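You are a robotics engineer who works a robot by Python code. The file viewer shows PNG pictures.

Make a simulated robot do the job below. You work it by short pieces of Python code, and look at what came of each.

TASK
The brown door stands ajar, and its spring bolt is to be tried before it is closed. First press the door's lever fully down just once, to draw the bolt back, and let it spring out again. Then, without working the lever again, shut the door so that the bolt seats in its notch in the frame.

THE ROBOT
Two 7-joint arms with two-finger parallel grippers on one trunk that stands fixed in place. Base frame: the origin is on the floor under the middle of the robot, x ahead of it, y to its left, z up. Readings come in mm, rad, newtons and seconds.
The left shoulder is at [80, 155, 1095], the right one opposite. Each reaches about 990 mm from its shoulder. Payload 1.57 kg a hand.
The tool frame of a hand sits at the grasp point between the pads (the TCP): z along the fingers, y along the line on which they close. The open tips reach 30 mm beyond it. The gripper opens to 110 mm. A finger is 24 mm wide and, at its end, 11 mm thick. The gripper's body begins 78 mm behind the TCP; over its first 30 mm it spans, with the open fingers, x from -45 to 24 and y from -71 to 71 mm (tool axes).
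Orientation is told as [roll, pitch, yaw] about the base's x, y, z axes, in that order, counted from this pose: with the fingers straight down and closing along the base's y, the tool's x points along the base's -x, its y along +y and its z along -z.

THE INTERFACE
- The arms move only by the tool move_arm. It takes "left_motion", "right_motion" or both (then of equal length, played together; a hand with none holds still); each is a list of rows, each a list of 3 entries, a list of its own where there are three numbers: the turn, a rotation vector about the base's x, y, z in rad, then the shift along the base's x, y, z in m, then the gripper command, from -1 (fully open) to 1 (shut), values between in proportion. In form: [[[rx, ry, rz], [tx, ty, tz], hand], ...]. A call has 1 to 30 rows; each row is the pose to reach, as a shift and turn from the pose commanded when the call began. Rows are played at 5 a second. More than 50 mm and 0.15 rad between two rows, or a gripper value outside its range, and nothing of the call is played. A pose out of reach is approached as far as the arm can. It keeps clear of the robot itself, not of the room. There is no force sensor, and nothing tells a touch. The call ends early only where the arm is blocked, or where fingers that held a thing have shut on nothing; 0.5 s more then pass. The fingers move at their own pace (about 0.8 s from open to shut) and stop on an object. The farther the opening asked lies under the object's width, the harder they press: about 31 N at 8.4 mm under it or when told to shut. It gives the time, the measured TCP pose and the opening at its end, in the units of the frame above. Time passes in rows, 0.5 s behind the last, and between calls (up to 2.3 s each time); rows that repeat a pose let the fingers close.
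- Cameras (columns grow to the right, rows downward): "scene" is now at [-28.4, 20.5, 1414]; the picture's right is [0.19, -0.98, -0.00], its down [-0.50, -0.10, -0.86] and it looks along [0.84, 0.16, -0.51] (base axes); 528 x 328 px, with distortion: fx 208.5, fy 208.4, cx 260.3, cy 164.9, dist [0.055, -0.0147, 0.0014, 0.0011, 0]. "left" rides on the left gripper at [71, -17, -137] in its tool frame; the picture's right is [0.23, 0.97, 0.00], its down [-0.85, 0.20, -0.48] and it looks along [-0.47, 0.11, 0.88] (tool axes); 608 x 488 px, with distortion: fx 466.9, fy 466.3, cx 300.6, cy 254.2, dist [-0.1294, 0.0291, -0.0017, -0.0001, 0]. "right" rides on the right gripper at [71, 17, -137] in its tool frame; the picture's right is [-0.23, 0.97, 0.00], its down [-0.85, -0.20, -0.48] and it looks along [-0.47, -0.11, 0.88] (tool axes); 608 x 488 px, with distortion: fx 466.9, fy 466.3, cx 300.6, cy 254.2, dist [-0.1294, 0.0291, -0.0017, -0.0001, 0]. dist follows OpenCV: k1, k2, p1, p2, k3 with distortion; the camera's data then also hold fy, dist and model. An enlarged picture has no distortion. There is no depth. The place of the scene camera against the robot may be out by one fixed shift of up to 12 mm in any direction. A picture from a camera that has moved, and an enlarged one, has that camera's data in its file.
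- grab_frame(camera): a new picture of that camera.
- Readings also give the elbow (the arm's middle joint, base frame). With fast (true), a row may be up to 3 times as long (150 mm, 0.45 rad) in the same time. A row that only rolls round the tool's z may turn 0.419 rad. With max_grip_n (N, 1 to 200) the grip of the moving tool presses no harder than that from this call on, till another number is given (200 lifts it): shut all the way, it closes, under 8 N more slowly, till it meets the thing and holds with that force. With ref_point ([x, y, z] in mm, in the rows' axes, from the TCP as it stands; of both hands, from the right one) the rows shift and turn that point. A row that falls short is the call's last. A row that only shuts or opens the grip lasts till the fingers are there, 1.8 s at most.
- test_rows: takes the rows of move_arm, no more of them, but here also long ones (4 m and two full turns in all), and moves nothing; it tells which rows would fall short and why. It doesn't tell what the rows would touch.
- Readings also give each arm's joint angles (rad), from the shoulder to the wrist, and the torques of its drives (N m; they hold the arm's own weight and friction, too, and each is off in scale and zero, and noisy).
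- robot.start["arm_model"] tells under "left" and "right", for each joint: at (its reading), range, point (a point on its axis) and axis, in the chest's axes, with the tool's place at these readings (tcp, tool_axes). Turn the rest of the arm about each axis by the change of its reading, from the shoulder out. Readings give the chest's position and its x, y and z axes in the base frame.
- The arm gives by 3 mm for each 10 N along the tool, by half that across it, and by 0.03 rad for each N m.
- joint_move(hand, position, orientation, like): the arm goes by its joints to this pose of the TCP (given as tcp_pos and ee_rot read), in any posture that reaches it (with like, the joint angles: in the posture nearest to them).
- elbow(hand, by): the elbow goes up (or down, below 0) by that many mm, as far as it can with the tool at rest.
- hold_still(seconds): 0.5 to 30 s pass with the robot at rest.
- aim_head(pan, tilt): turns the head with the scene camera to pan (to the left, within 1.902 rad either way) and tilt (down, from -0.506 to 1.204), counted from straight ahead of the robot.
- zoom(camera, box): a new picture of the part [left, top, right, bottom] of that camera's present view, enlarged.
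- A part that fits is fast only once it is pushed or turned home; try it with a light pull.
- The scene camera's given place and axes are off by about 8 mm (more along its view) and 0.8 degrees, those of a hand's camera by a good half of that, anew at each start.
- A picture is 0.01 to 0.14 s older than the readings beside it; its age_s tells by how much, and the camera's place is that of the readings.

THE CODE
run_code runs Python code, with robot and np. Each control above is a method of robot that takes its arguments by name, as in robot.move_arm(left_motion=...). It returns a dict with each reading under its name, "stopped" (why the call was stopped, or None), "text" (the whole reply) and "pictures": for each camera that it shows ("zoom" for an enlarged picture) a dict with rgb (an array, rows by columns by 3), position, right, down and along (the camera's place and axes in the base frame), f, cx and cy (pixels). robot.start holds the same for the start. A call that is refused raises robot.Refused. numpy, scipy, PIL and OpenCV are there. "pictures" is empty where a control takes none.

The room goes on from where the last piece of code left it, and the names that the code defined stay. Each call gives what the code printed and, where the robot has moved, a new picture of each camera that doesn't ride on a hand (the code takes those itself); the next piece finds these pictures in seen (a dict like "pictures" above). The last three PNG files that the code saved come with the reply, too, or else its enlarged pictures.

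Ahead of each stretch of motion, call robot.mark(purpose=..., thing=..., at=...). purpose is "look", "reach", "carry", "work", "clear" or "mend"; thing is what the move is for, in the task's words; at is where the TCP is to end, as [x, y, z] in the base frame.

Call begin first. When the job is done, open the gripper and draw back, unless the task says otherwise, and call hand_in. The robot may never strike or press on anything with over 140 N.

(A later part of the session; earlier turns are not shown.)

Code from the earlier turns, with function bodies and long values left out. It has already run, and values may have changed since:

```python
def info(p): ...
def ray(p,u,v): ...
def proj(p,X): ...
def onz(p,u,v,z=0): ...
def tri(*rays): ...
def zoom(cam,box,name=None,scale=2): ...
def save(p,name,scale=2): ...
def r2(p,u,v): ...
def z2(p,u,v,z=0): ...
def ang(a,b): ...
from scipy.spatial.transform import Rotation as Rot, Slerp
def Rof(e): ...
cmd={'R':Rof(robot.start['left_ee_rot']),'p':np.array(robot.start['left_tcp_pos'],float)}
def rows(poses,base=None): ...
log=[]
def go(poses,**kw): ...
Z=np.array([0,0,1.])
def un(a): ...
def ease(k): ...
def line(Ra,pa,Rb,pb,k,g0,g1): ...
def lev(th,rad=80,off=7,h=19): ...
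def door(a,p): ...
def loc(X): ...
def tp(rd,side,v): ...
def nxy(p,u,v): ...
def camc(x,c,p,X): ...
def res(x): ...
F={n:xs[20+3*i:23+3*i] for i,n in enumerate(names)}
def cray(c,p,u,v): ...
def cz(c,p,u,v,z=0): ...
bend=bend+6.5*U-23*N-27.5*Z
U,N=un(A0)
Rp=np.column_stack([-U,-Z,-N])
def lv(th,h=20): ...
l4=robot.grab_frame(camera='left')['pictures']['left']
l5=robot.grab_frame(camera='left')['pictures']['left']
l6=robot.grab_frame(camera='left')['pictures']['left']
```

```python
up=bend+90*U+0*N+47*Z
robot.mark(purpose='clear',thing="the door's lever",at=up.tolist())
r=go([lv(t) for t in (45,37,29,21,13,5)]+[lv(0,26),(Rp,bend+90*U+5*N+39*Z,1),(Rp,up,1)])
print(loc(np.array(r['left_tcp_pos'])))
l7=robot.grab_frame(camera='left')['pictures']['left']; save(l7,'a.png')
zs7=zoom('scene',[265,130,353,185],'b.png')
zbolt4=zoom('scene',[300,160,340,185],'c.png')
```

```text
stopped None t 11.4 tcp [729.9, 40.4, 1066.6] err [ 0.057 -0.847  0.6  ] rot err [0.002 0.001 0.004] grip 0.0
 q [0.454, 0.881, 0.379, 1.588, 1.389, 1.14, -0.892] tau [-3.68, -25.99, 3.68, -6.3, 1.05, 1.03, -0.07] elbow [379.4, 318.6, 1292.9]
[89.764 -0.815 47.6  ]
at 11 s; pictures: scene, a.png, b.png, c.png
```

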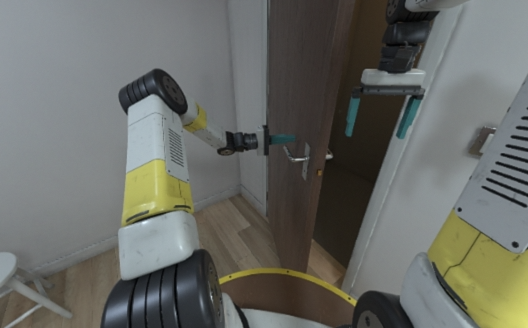

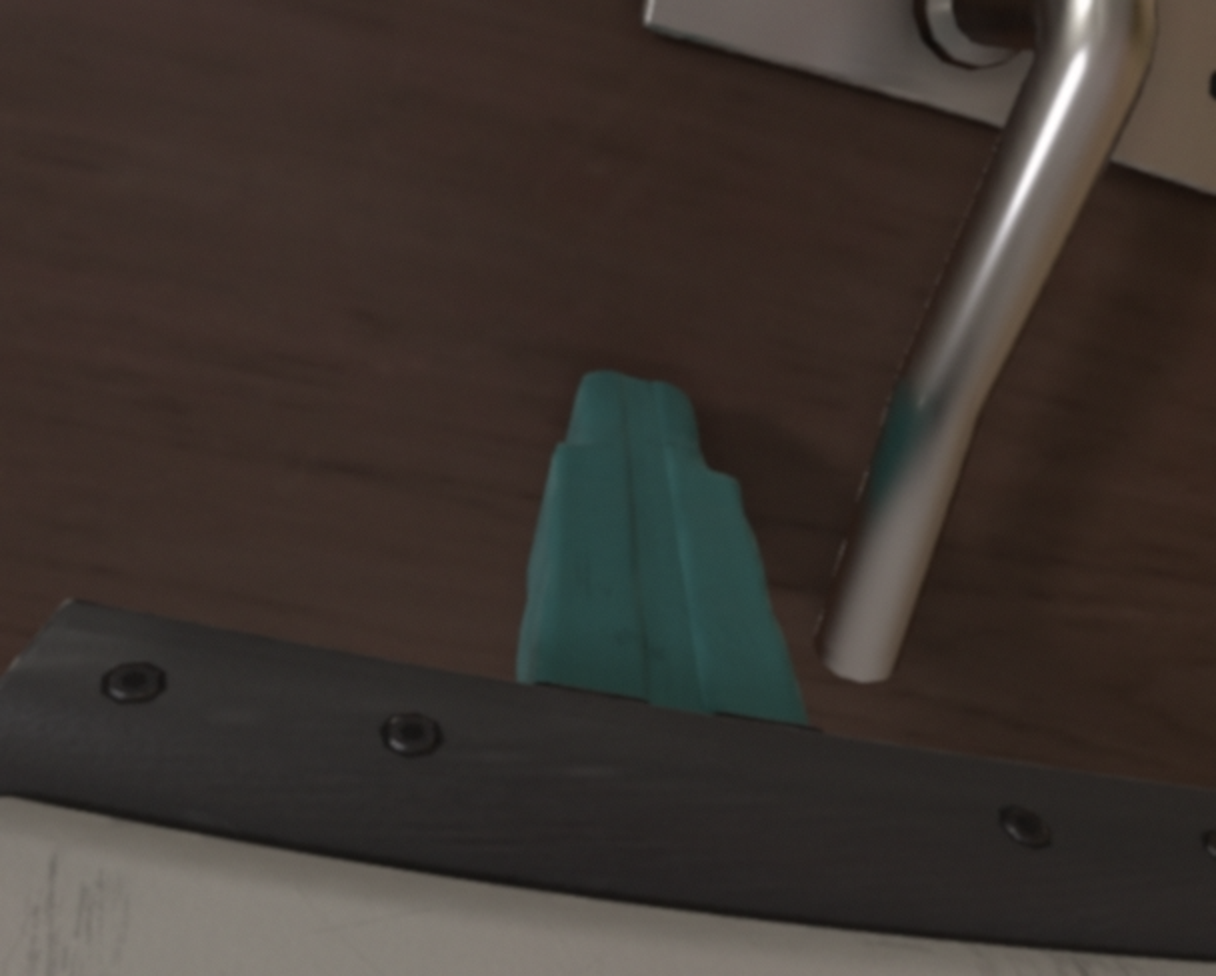

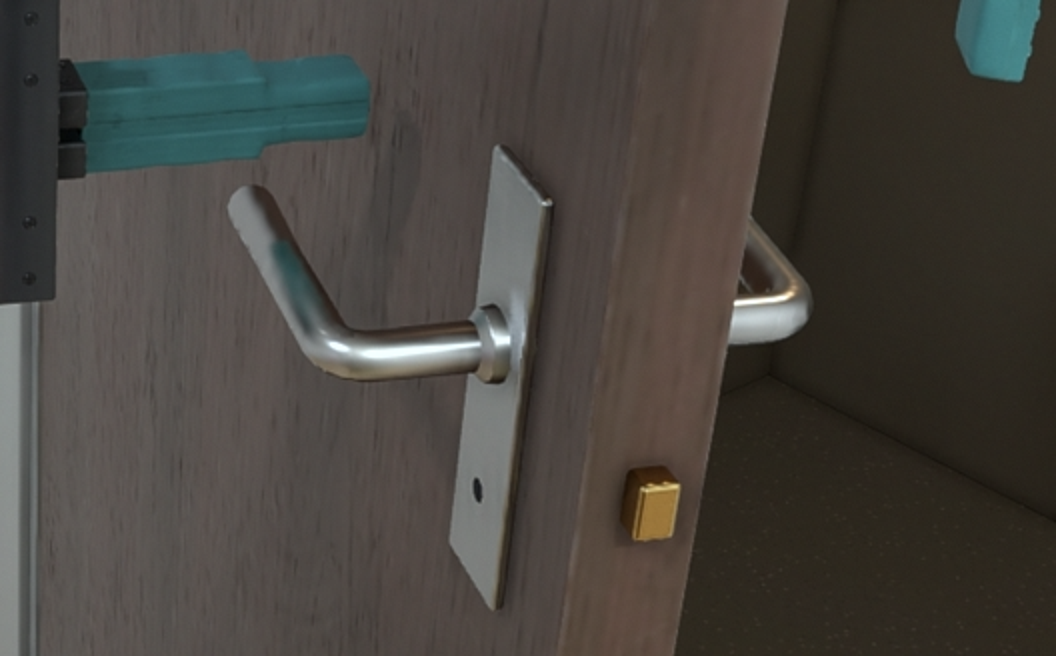

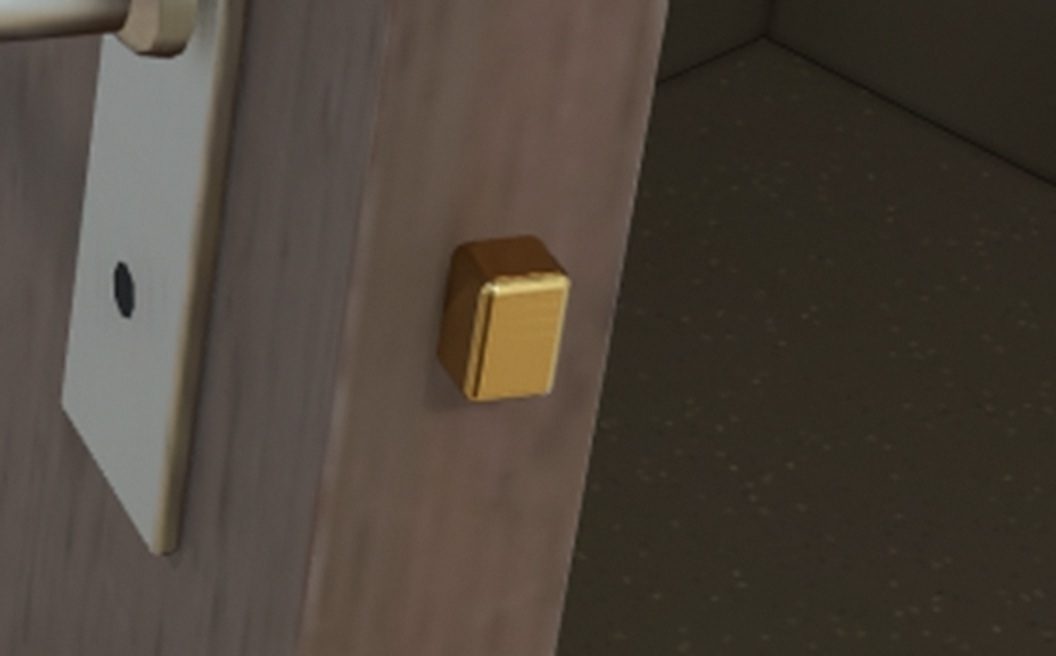

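```python
H=np.array([1343,203,0.])
push=bend+90*U-27*N+47*Z
angs=[20.0,20.9,22.1,23.6,25.4,27.3,29.2,31.1,33,34.9,36.7,38.3,39.6,40.7,41.5,42]
P=[(Rp,up-9*N,1),(Rp,up-18*N,1)]+[door(a,push) for a in angs]
print(robot.test_rows(left_motion=rows(P+[door(46.5,push)]))['text'])
robot.mark(purpose='work',thing='the brown door',at=P[-1][1].tolist())
r=go(P)
l8=robot.grab_frame(camera='left')['pictures']['left']; save(l8,'a.png')
r8=robot.grab_frame(camera='right')['pictures']['right']; save(r8,'b.png')
zs8=zoom('scene',[320,105,420,185],'c.png')
```

```text
every row is in reach
stopped None t 16.0 tcp [854.5, -196.4, 1066.2] err [1.349 0.333 0.2  ] rot err [ 0.003 -0.002 -0.   ] grip 0.0
 q [0.023, 1.103, 0.506, 1.319, 2.201, 0.609, -1.424] tau [-4.51, -29.17, 4.66, -7.6, 0.27, 1.38, 0.07] elbow [445.6, 169.1, 1241.3]
at 16 s; pictures: scene, a.png, b.png, c.png
```

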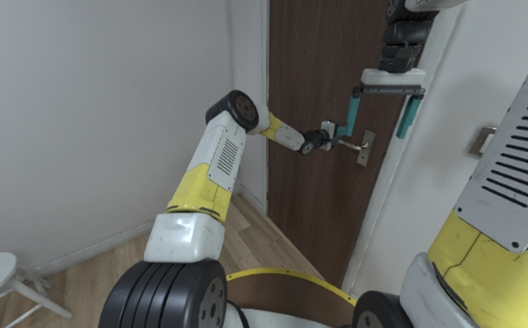

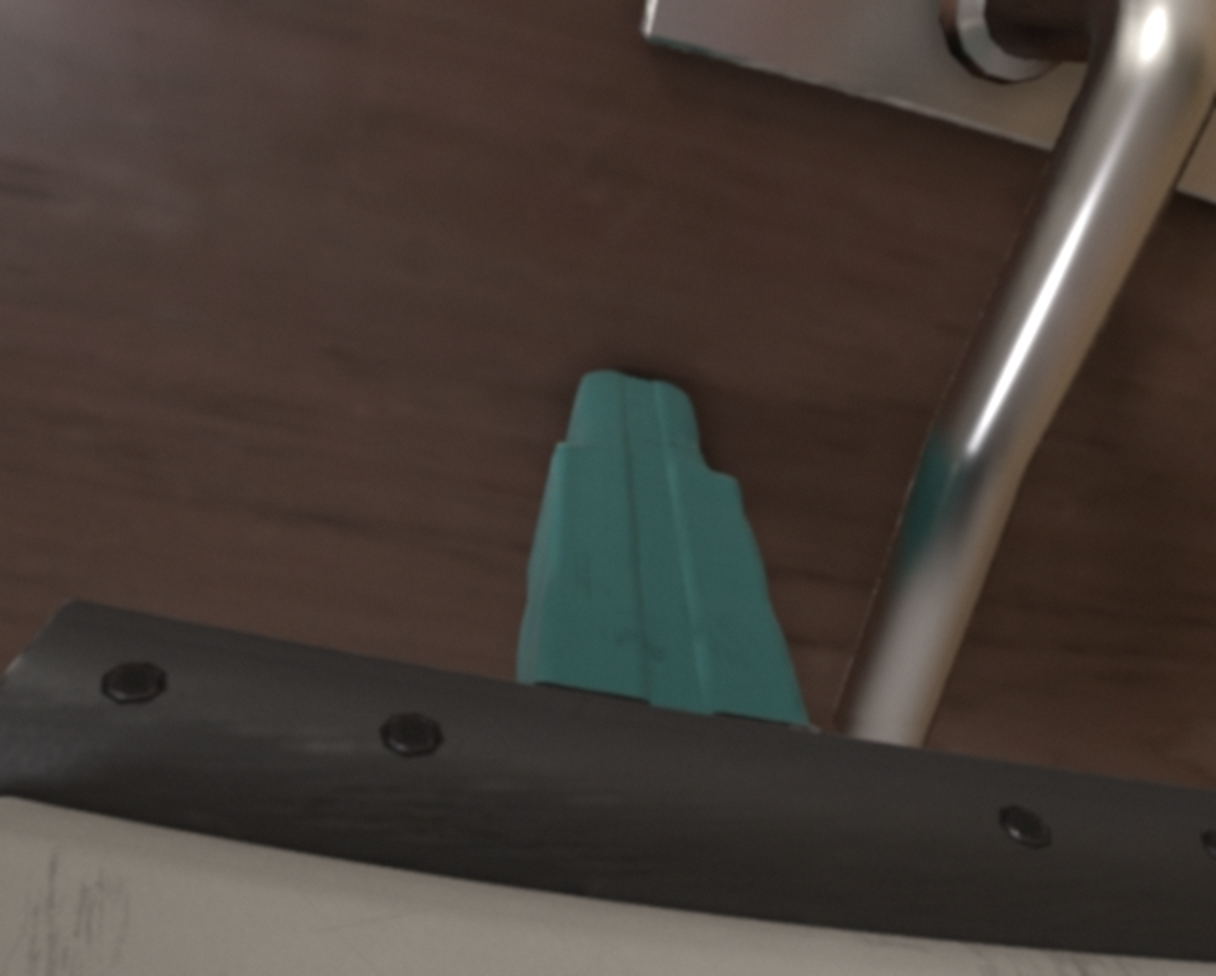

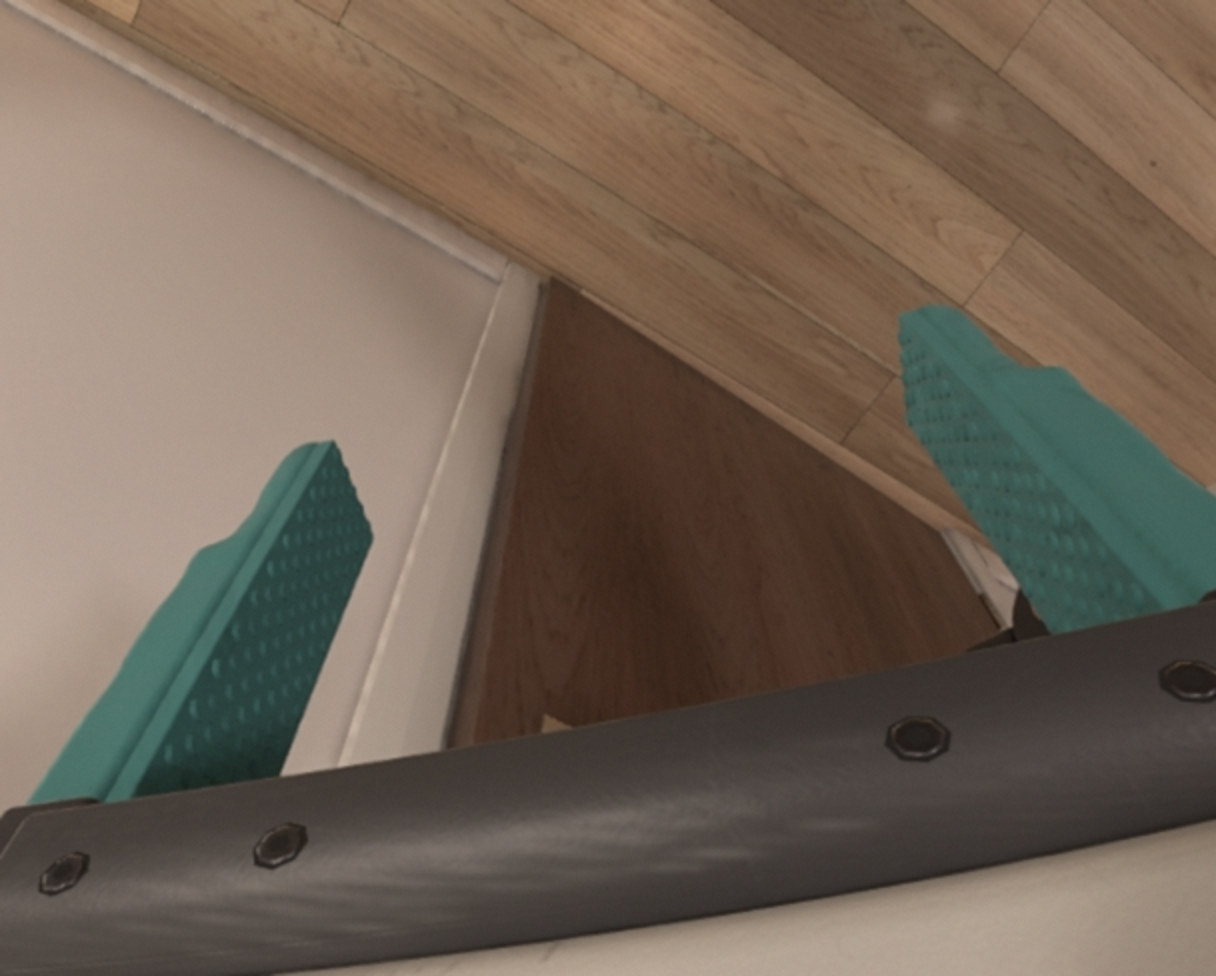

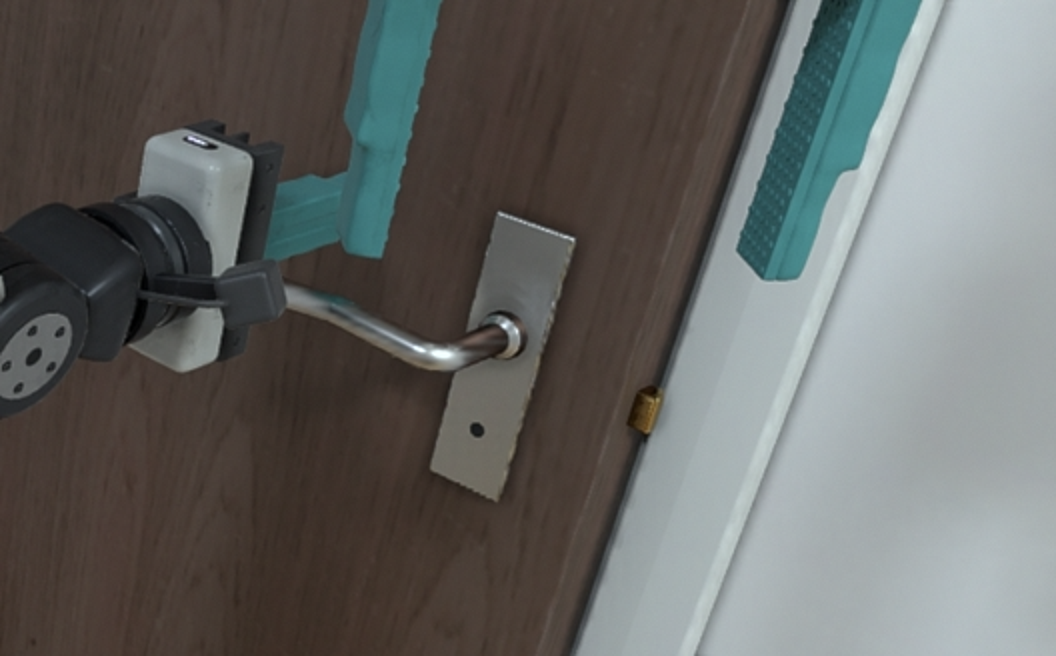

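```python
r8r=r
zb8=zoom('scene',[362,145,398,167],'a.png')
zr8=zoom('right',[235,110,315,174],'b.png')
zr8b=zoom('right',[180,300,280,380],'c.png')
a,b=cz('r',r8,552,277,8),cz('r',r8,940,532,8); print(a,b,ang(a,b),ang(a,H+8*Z))
am=robot.start['arm_model']['left']
def jac(rd):
    q=np.array(rd['left_joint angles'])-np.array(am['at']); R=np.eye(3); t=np.zeros(3); ax=[];pt=[]
    for i in range(7):
        a=R@np.array(am['axis'][i]); p=R@np.array(am['point'][i])+t; ax.append(a); pt.append(p)
        Q=Rot.from_rotvec(a*q[i]).as_matrix(); R=Q@R; t=Q@(t-p)+p
    tcp=R@np.array(am['tcp'])+t
    return np.array([np.cross(a,tcp-p)/1000 for a,p in zip(ax,pt)])
def force(rd,ref):
    dt=np.array(rd['left_joint torques'])-np.array(ref['left_joint torques'])
    return np.linalg.lstsq(jac(rd),dt,rcond=None)[0]
print(force(log[5],log[1]))
```

```text
[ 769.962 -327.757    8.   ] [1339.011  201.772    8.   ] (np.float64(42.93976441088997), np.float64(777.3149274203608)) (np.float64(42.806363177336365), np.float64(781.0733619308633))
[-13.007  -4.592 -19.859]
at 16 s; pictures: a.png, b.png, c.png
```

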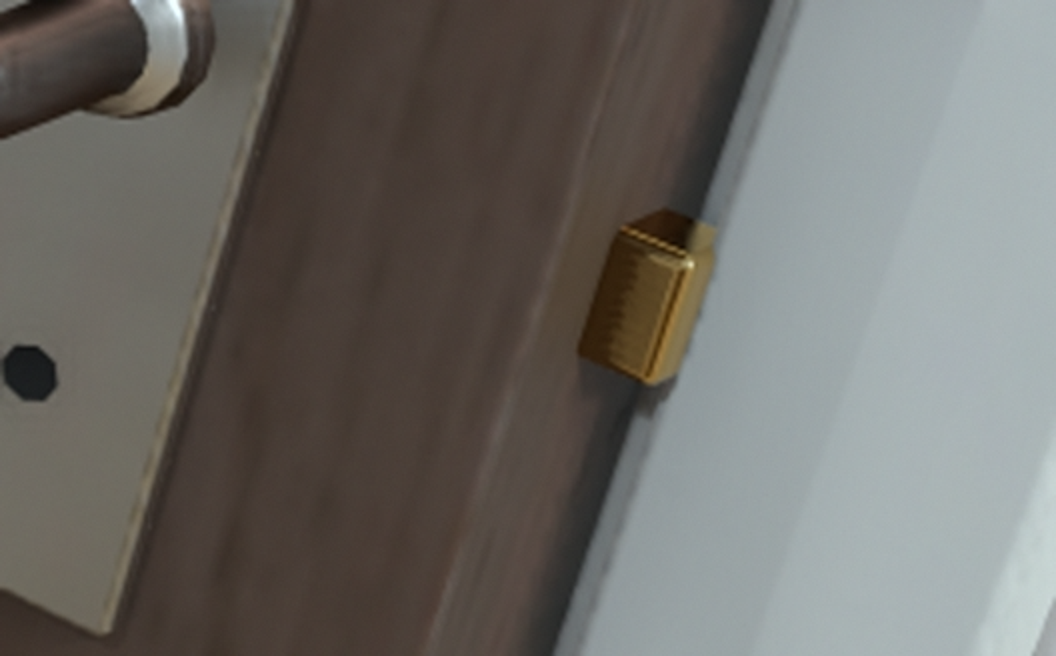

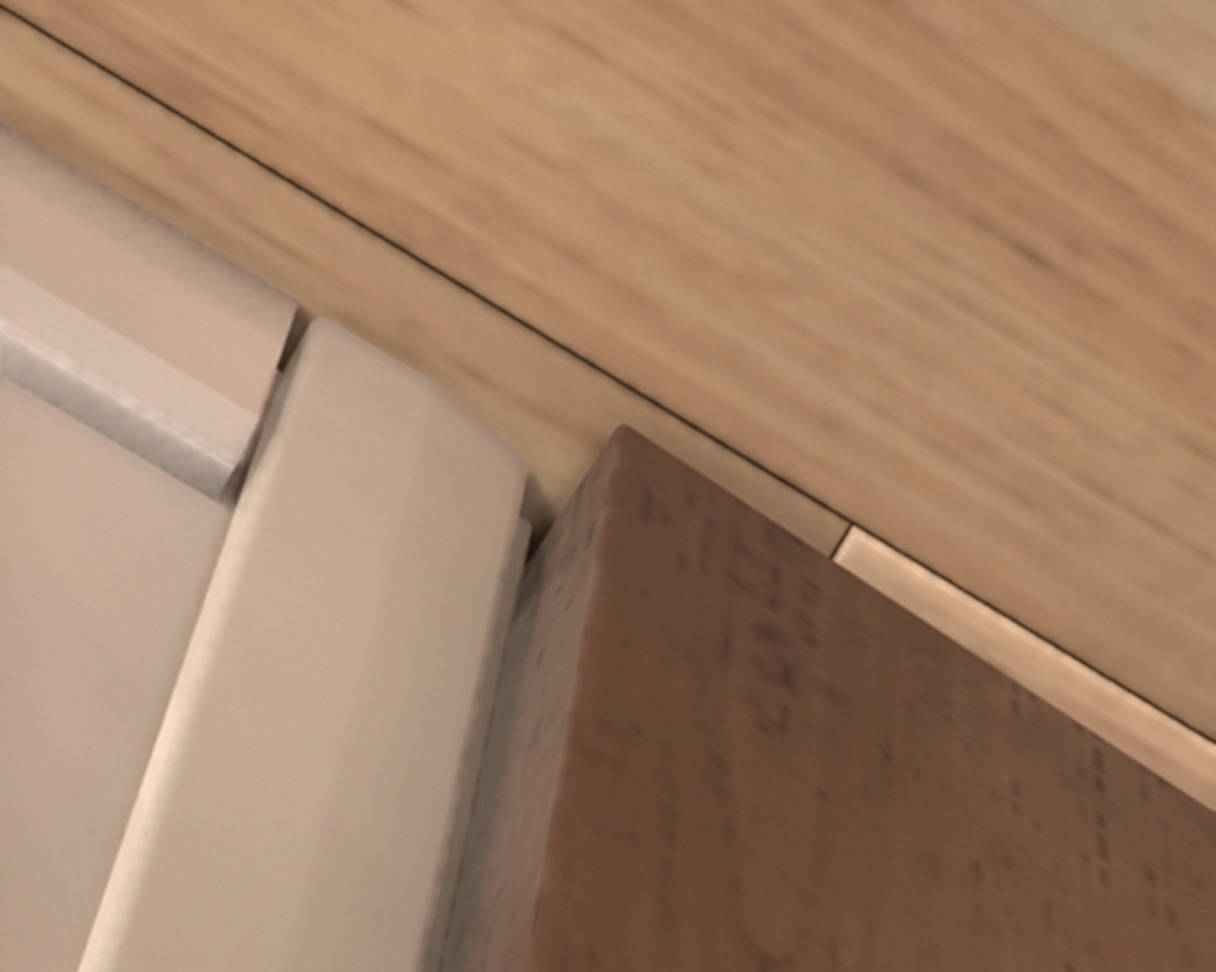

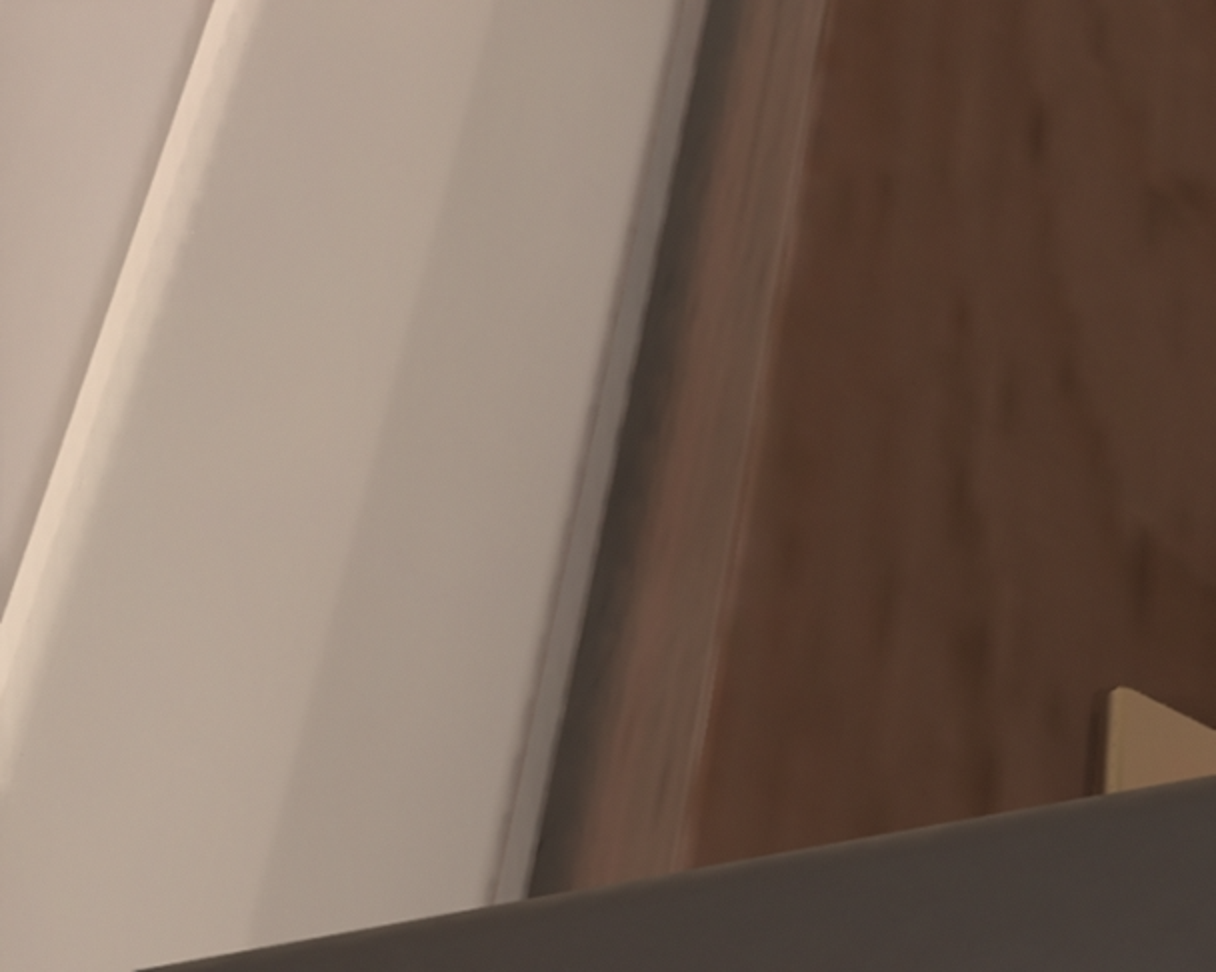

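```python
Uw,Nw=un(44.7)
c=cz('r',zr8,622,425,8); j=cz('r',zr8,529,521,0); print(c,j,(c-j)@Nw,(c-j)@Uw,ang(j,H))
P=[door(a,push) for a in (42.5,43.0,43.5,44.0,44.4,44.8)]
robot.mark(purpose='work',thing='the brown door',at=P[-1][1].tolist())
r=go(P); f=force(r,r8r); print('force',f,f@Nw)
zb9=zoom('scene',[362,145,398,167],'a.png')
zr9=zoom('right',[235,110,315,174],'b.png')
l9=robot.grab_frame(camera='left')['pictures']['left']; save(l9,'c.png')
```

```text
[ 767.927 -327.254    8.   ] [ 784.047 -350.903   -0.   ] 28.148556675804198 5.176168309750403 (np.float64(44.7399920979251), np.float64(786.9155646690152))
stopped None t 17.5 tcp [864.9, -210.0, 1067.1] err [-8.363 10.184  1.1  ] rot err [-0.001 -0.002 -0.011] grip 0.0
 q [-0.031, 1.134, 0.489, 1.251, 2.283, 0.581, -1.466] tau [-9.61, -26.45, 6.15, -12.75, 1.27, 0.45, 0.05] elbow [446.7, 146.8, 1234.0]
force [ 32.812 -22.285  -3.384] -38.92008731083168
at 17 s; pictures: scene, a.png, b.png, c.png
```

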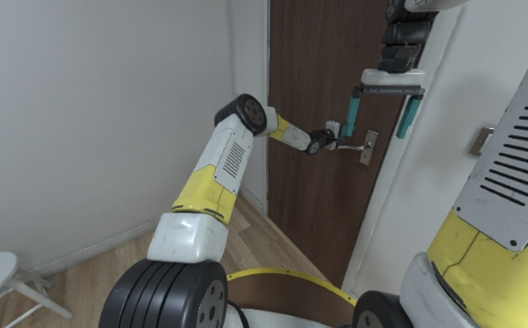

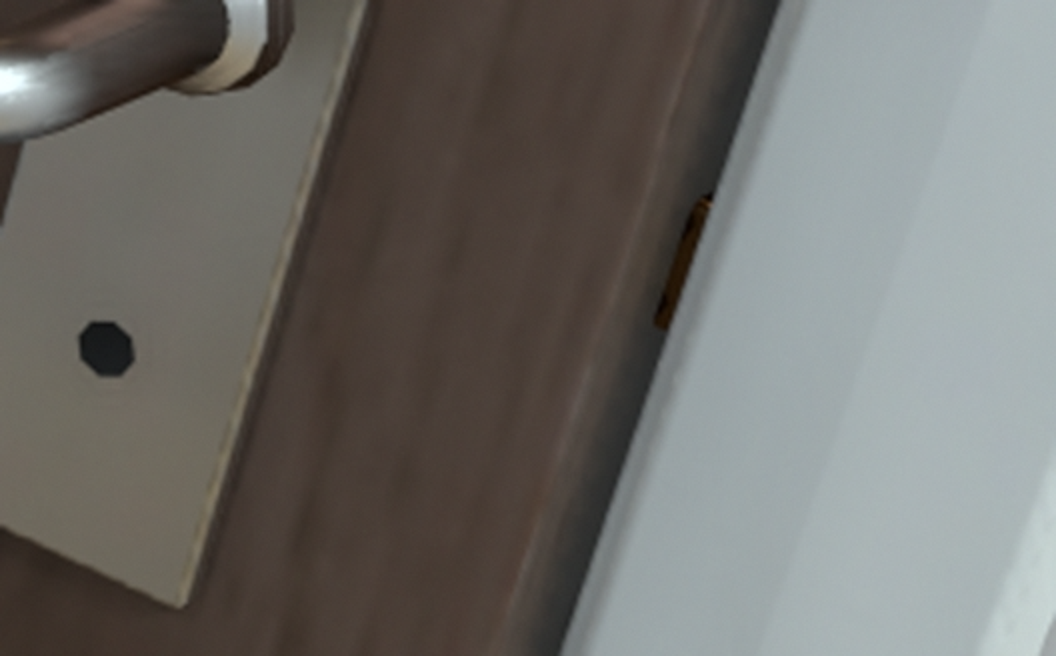

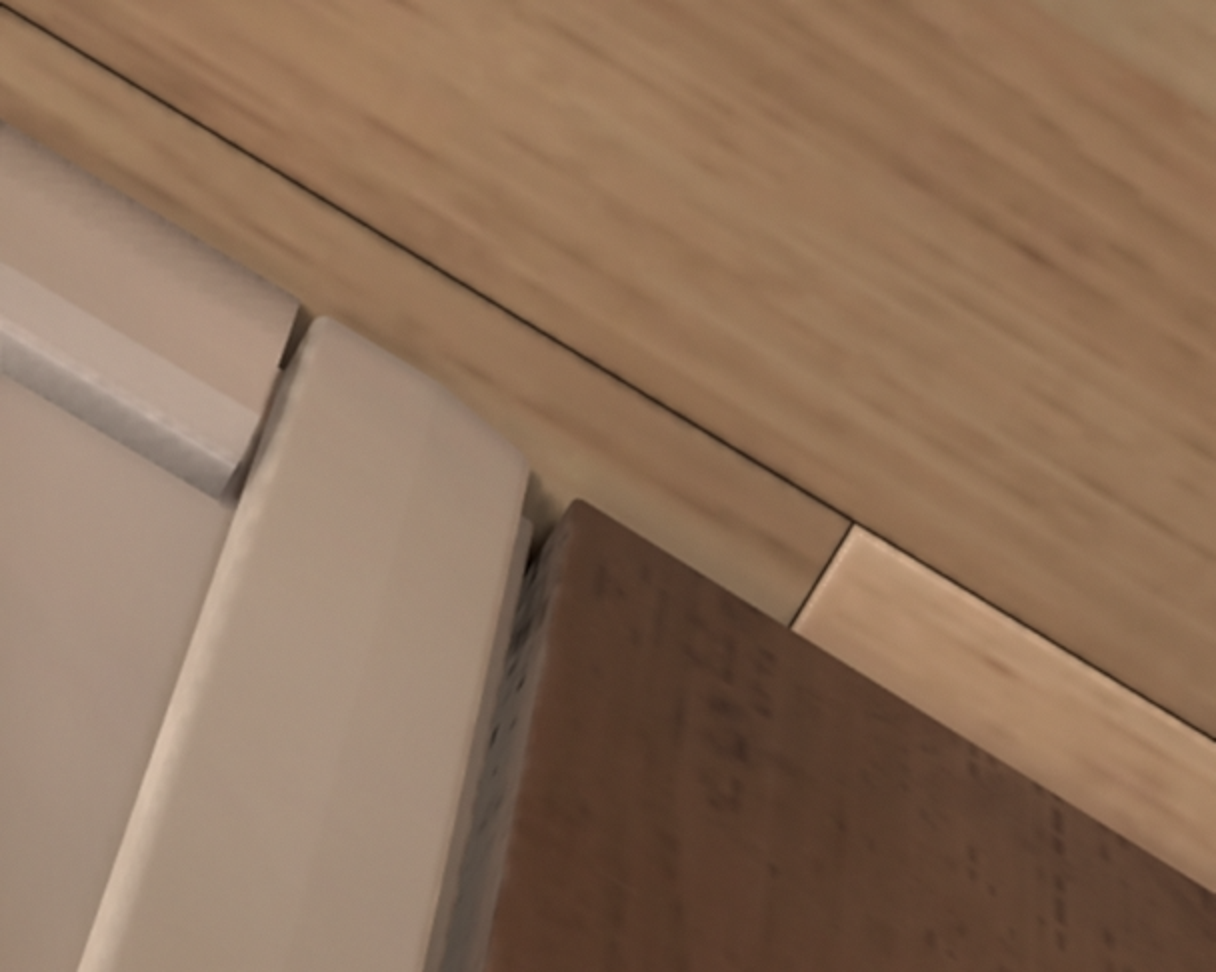

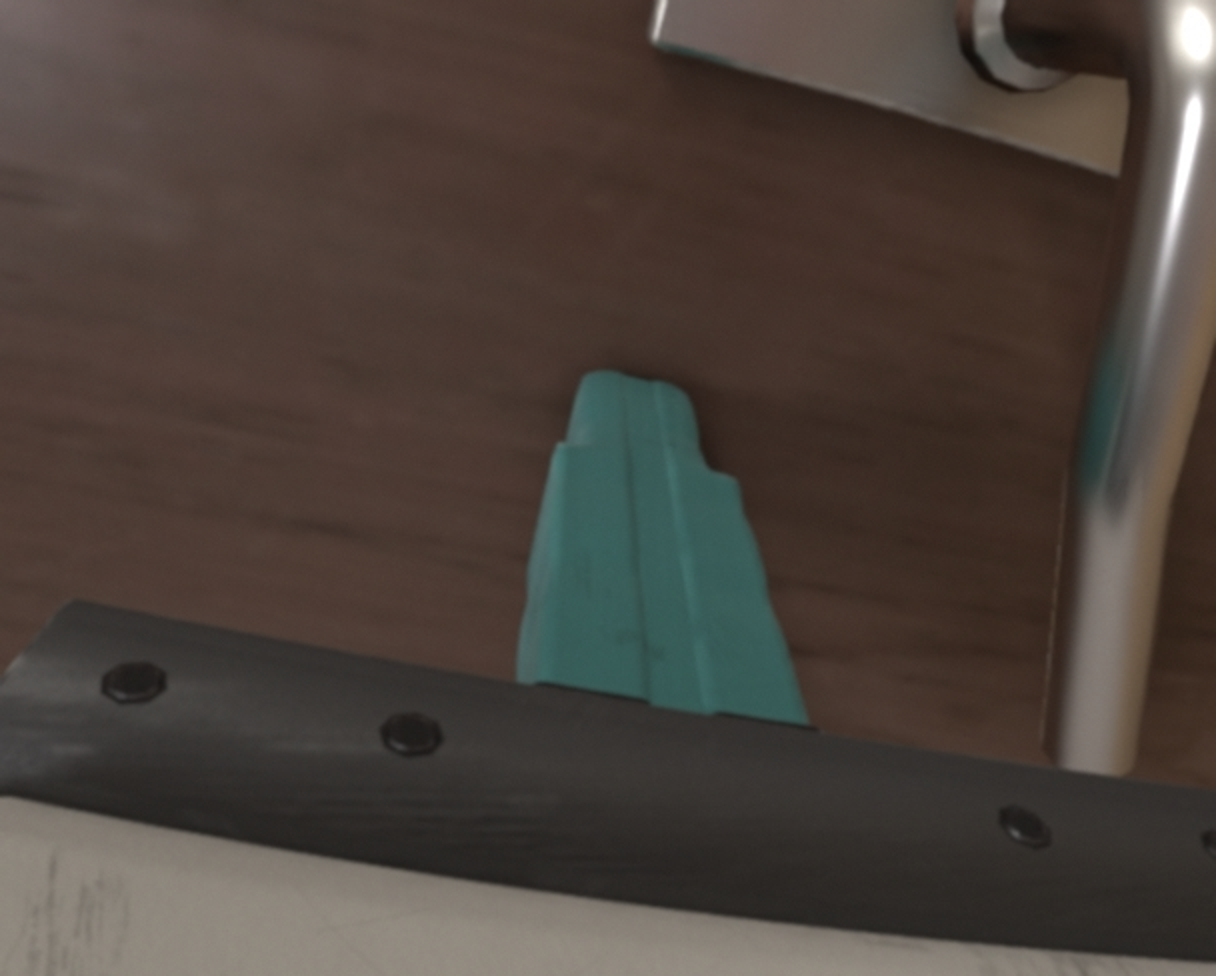

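```python
c=cz('r',zr9,577,499,8); j=cz('r',zr9,531,521,0); print((c-j)@Nw)
P=[door(a,push) for a in (45.05,45.3,45.5)]
robot.mark(purpose='work',thing='the brown door',at=P[-1][1].tolist())
r=go(P); f=force(r,r8r); print('force',f,f@Nw)
zb10=zoom('scene',[362,145,398,167],'a.png')
zr10=zoom('right',[235,110,315,174],'b.png')
l10=robot.grab_frame(camera='left')['pictures']['left']; save(l10,'c.png')
```

```text
10.726996484137311
stopped stopped in row 3 (left hand): the arm was blocked; the commanded pose is now the measured one t 18.6 tcp [872.2, -220.5, 1067.6] err [-6.268  5.392  1.6  ] rot err [-0.003 -0.    -0.009] grip 13.5
 q [-0.051, 1.143, 0.482, 1.227, 2.318, 0.576, -1.484] tau [-5.3, -27.27, 3.87, -7.0, 0.2, 0.79, 0.0] elbow [450.0, 140.7, 1229.0]
force [ 2.712 -2.448 -2.433] -3.6471412193663673
at 19 s; pictures: scene, a.png, b.png, c.png
```

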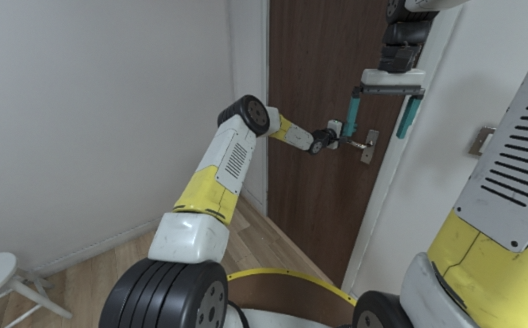

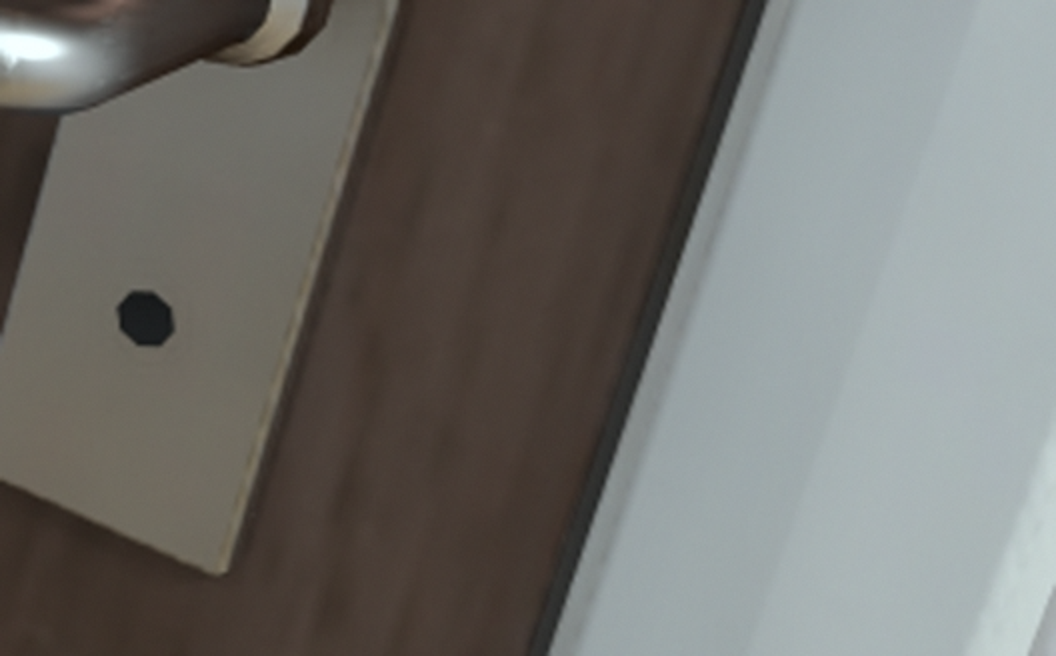

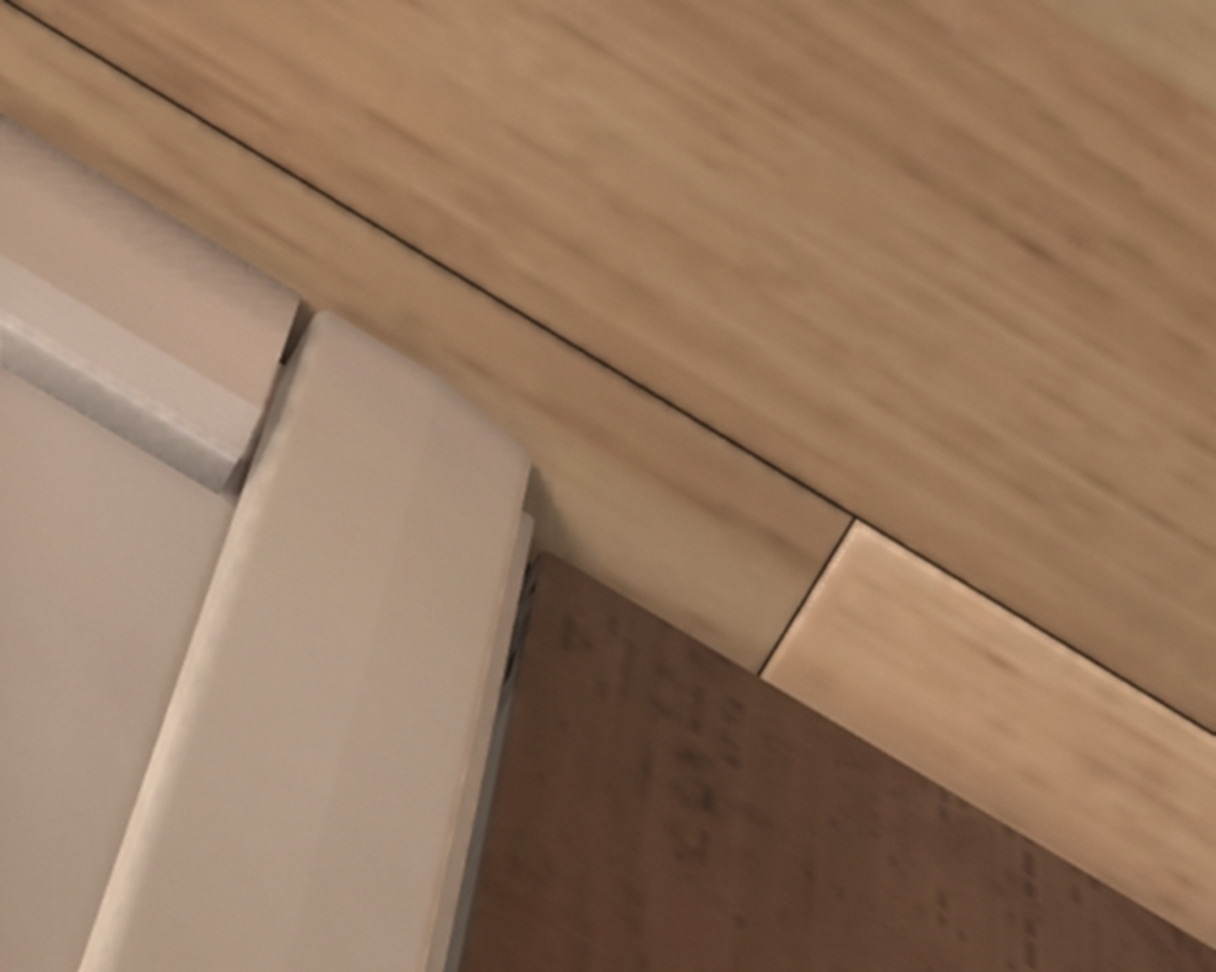

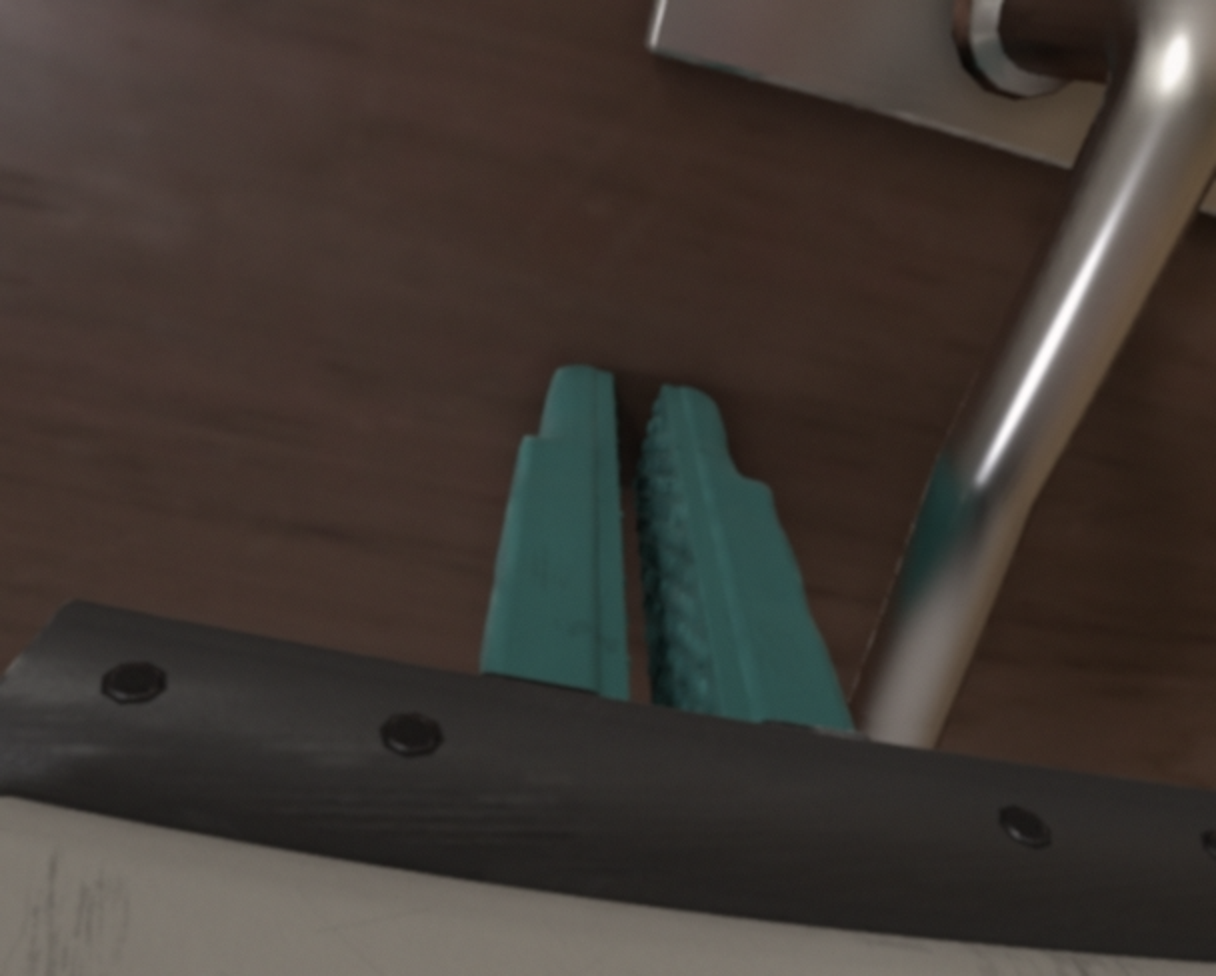

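```python
cmd['R']=Rof(r['left_ee_rot']); cmd['p']=np.array(r['left_tcp_pos'],float)
Rc,pc=cmd['R'],cmd['p'].copy()
ds=[8,25,50,80,110,135,153,165,170]; gs=[.75,.75,.75,.75,.75,-1,-1,-1,-1]
P=[(Rc,pc+d*Nw+0.18*d*Z,g) for d,g in zip(ds,gs)]
t=robot.test_rows(left_motion=rows(P))['text']; print(t)
if 'every row' in t:
    robot.mark(purpose='clear',thing='the brown door',at=P[-1][1].tolist())
    r=go(P)
    zs11=zoom('scene',[320,105,420,185],'a.png')
    zr11=zoom('right',[235,110,315,174],'b.png')
    l11=robot.grab_frame(camera='left')['pictures']['left']; save(l11,'c.png')
```

```text
every row is in reach
stopped None t 21.0 tcp [753.3, -99.2, 1097.3] err [ 0.677  0.464 -0.9  ] rot err [-0.005 -0.001  0.001] grip 110.0
 q [0.188, 0.789, 0.471, 1.862, 2.377, 0.843, -1.574] tau [-4.21, -23.0, 3.67, -6.9, 0.1, 1.31, 0.02] elbow [380.9, 235.6, 1339.4]
at 21 s; pictures: scene, a.png, b.png, c.png
```

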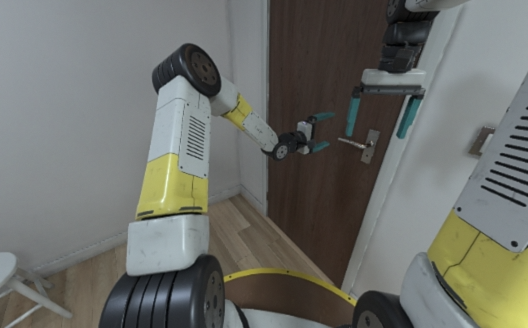

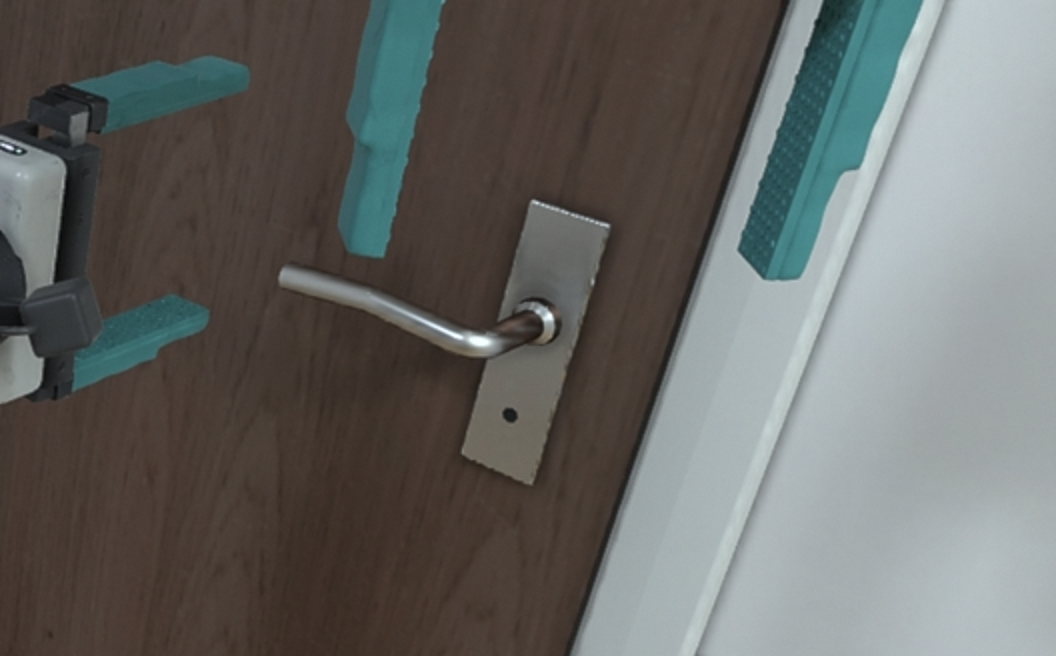

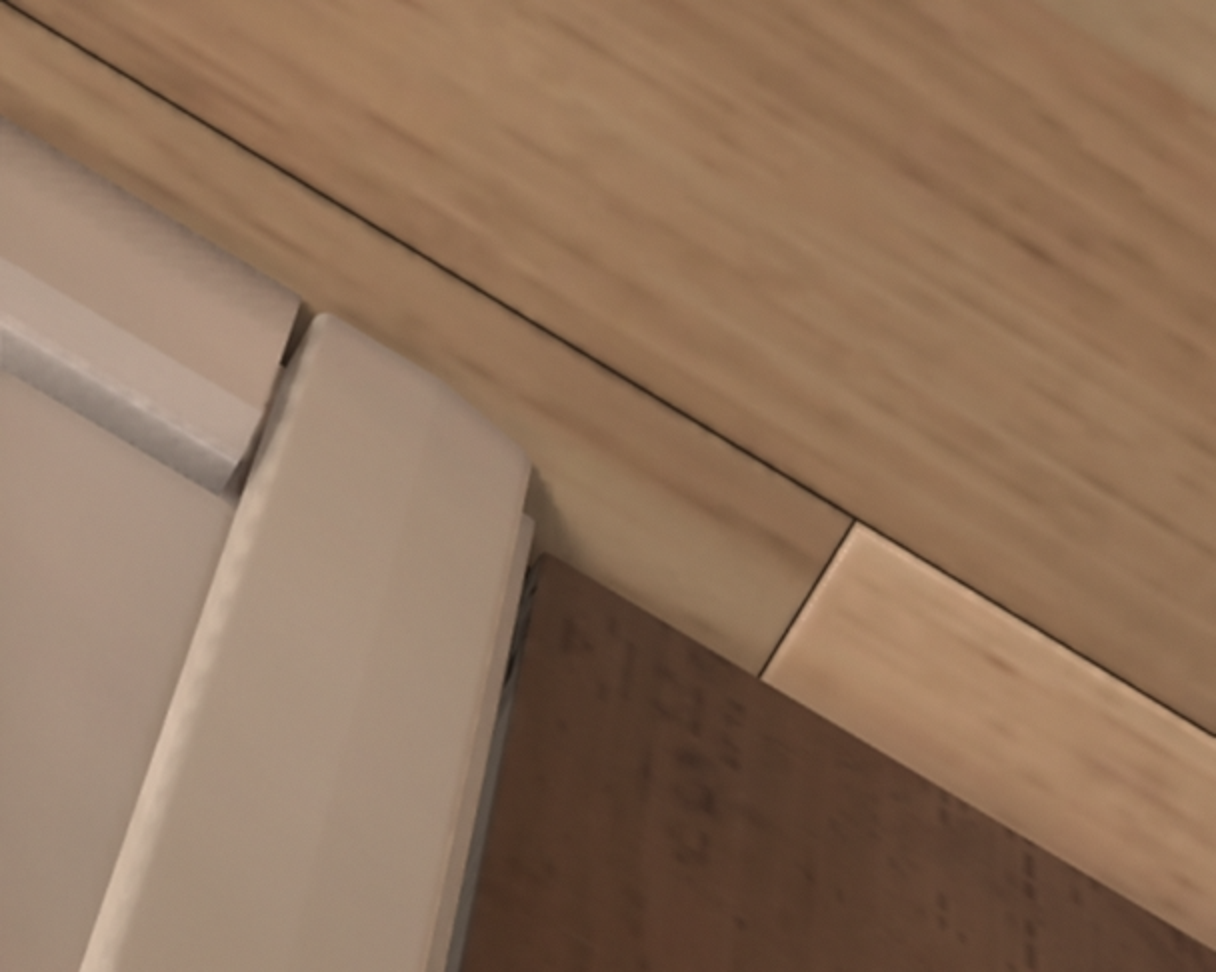

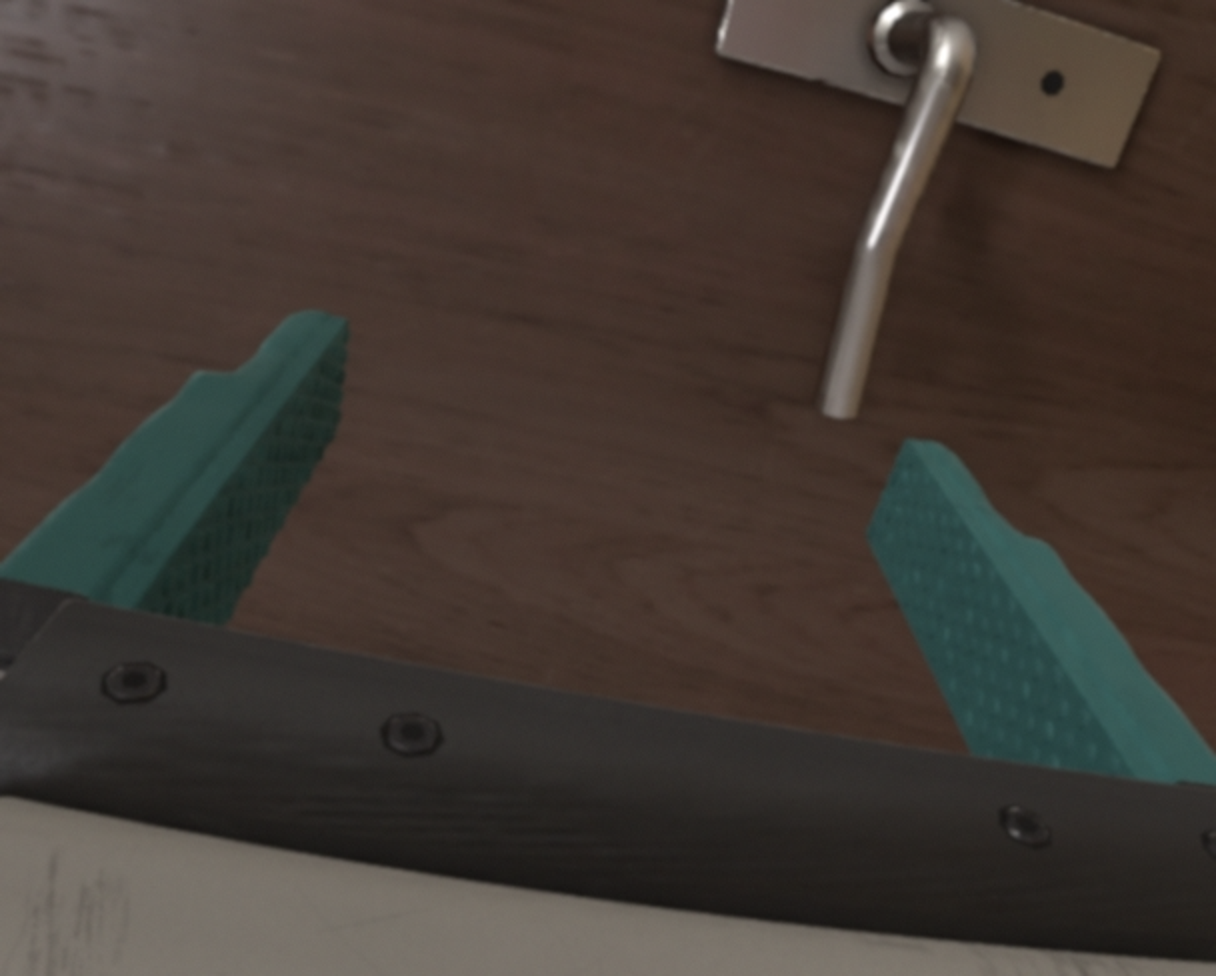

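```python
c=cz('r',zr11,542,554,8); j=cz('r',zr11,534,518,0); print('proud mm',(c-j)@Nw)
print('tip',tri(cray('l',l11,840,410),cray('s',zs11,284,277)),'was z',F['tip'][2])
print('key',tri(cray('l',l11,1052,83),cray('s',zs11,510,415)),'was z',F['key'][2])
```

```text
proud mm -3.186816204866347
tip (array([ 873.846, -181.649, 1017.719]), [0.3, 0.3]) was z 1016.9647599307489
key (array([ 829.894, -299.824,  966.677]), [0.8, 0.8]) was z 966.3068421370014
at 21 s; pictures: none, as the robot has not moved
```

Request:
hand_in()

```text
Handed in.
```

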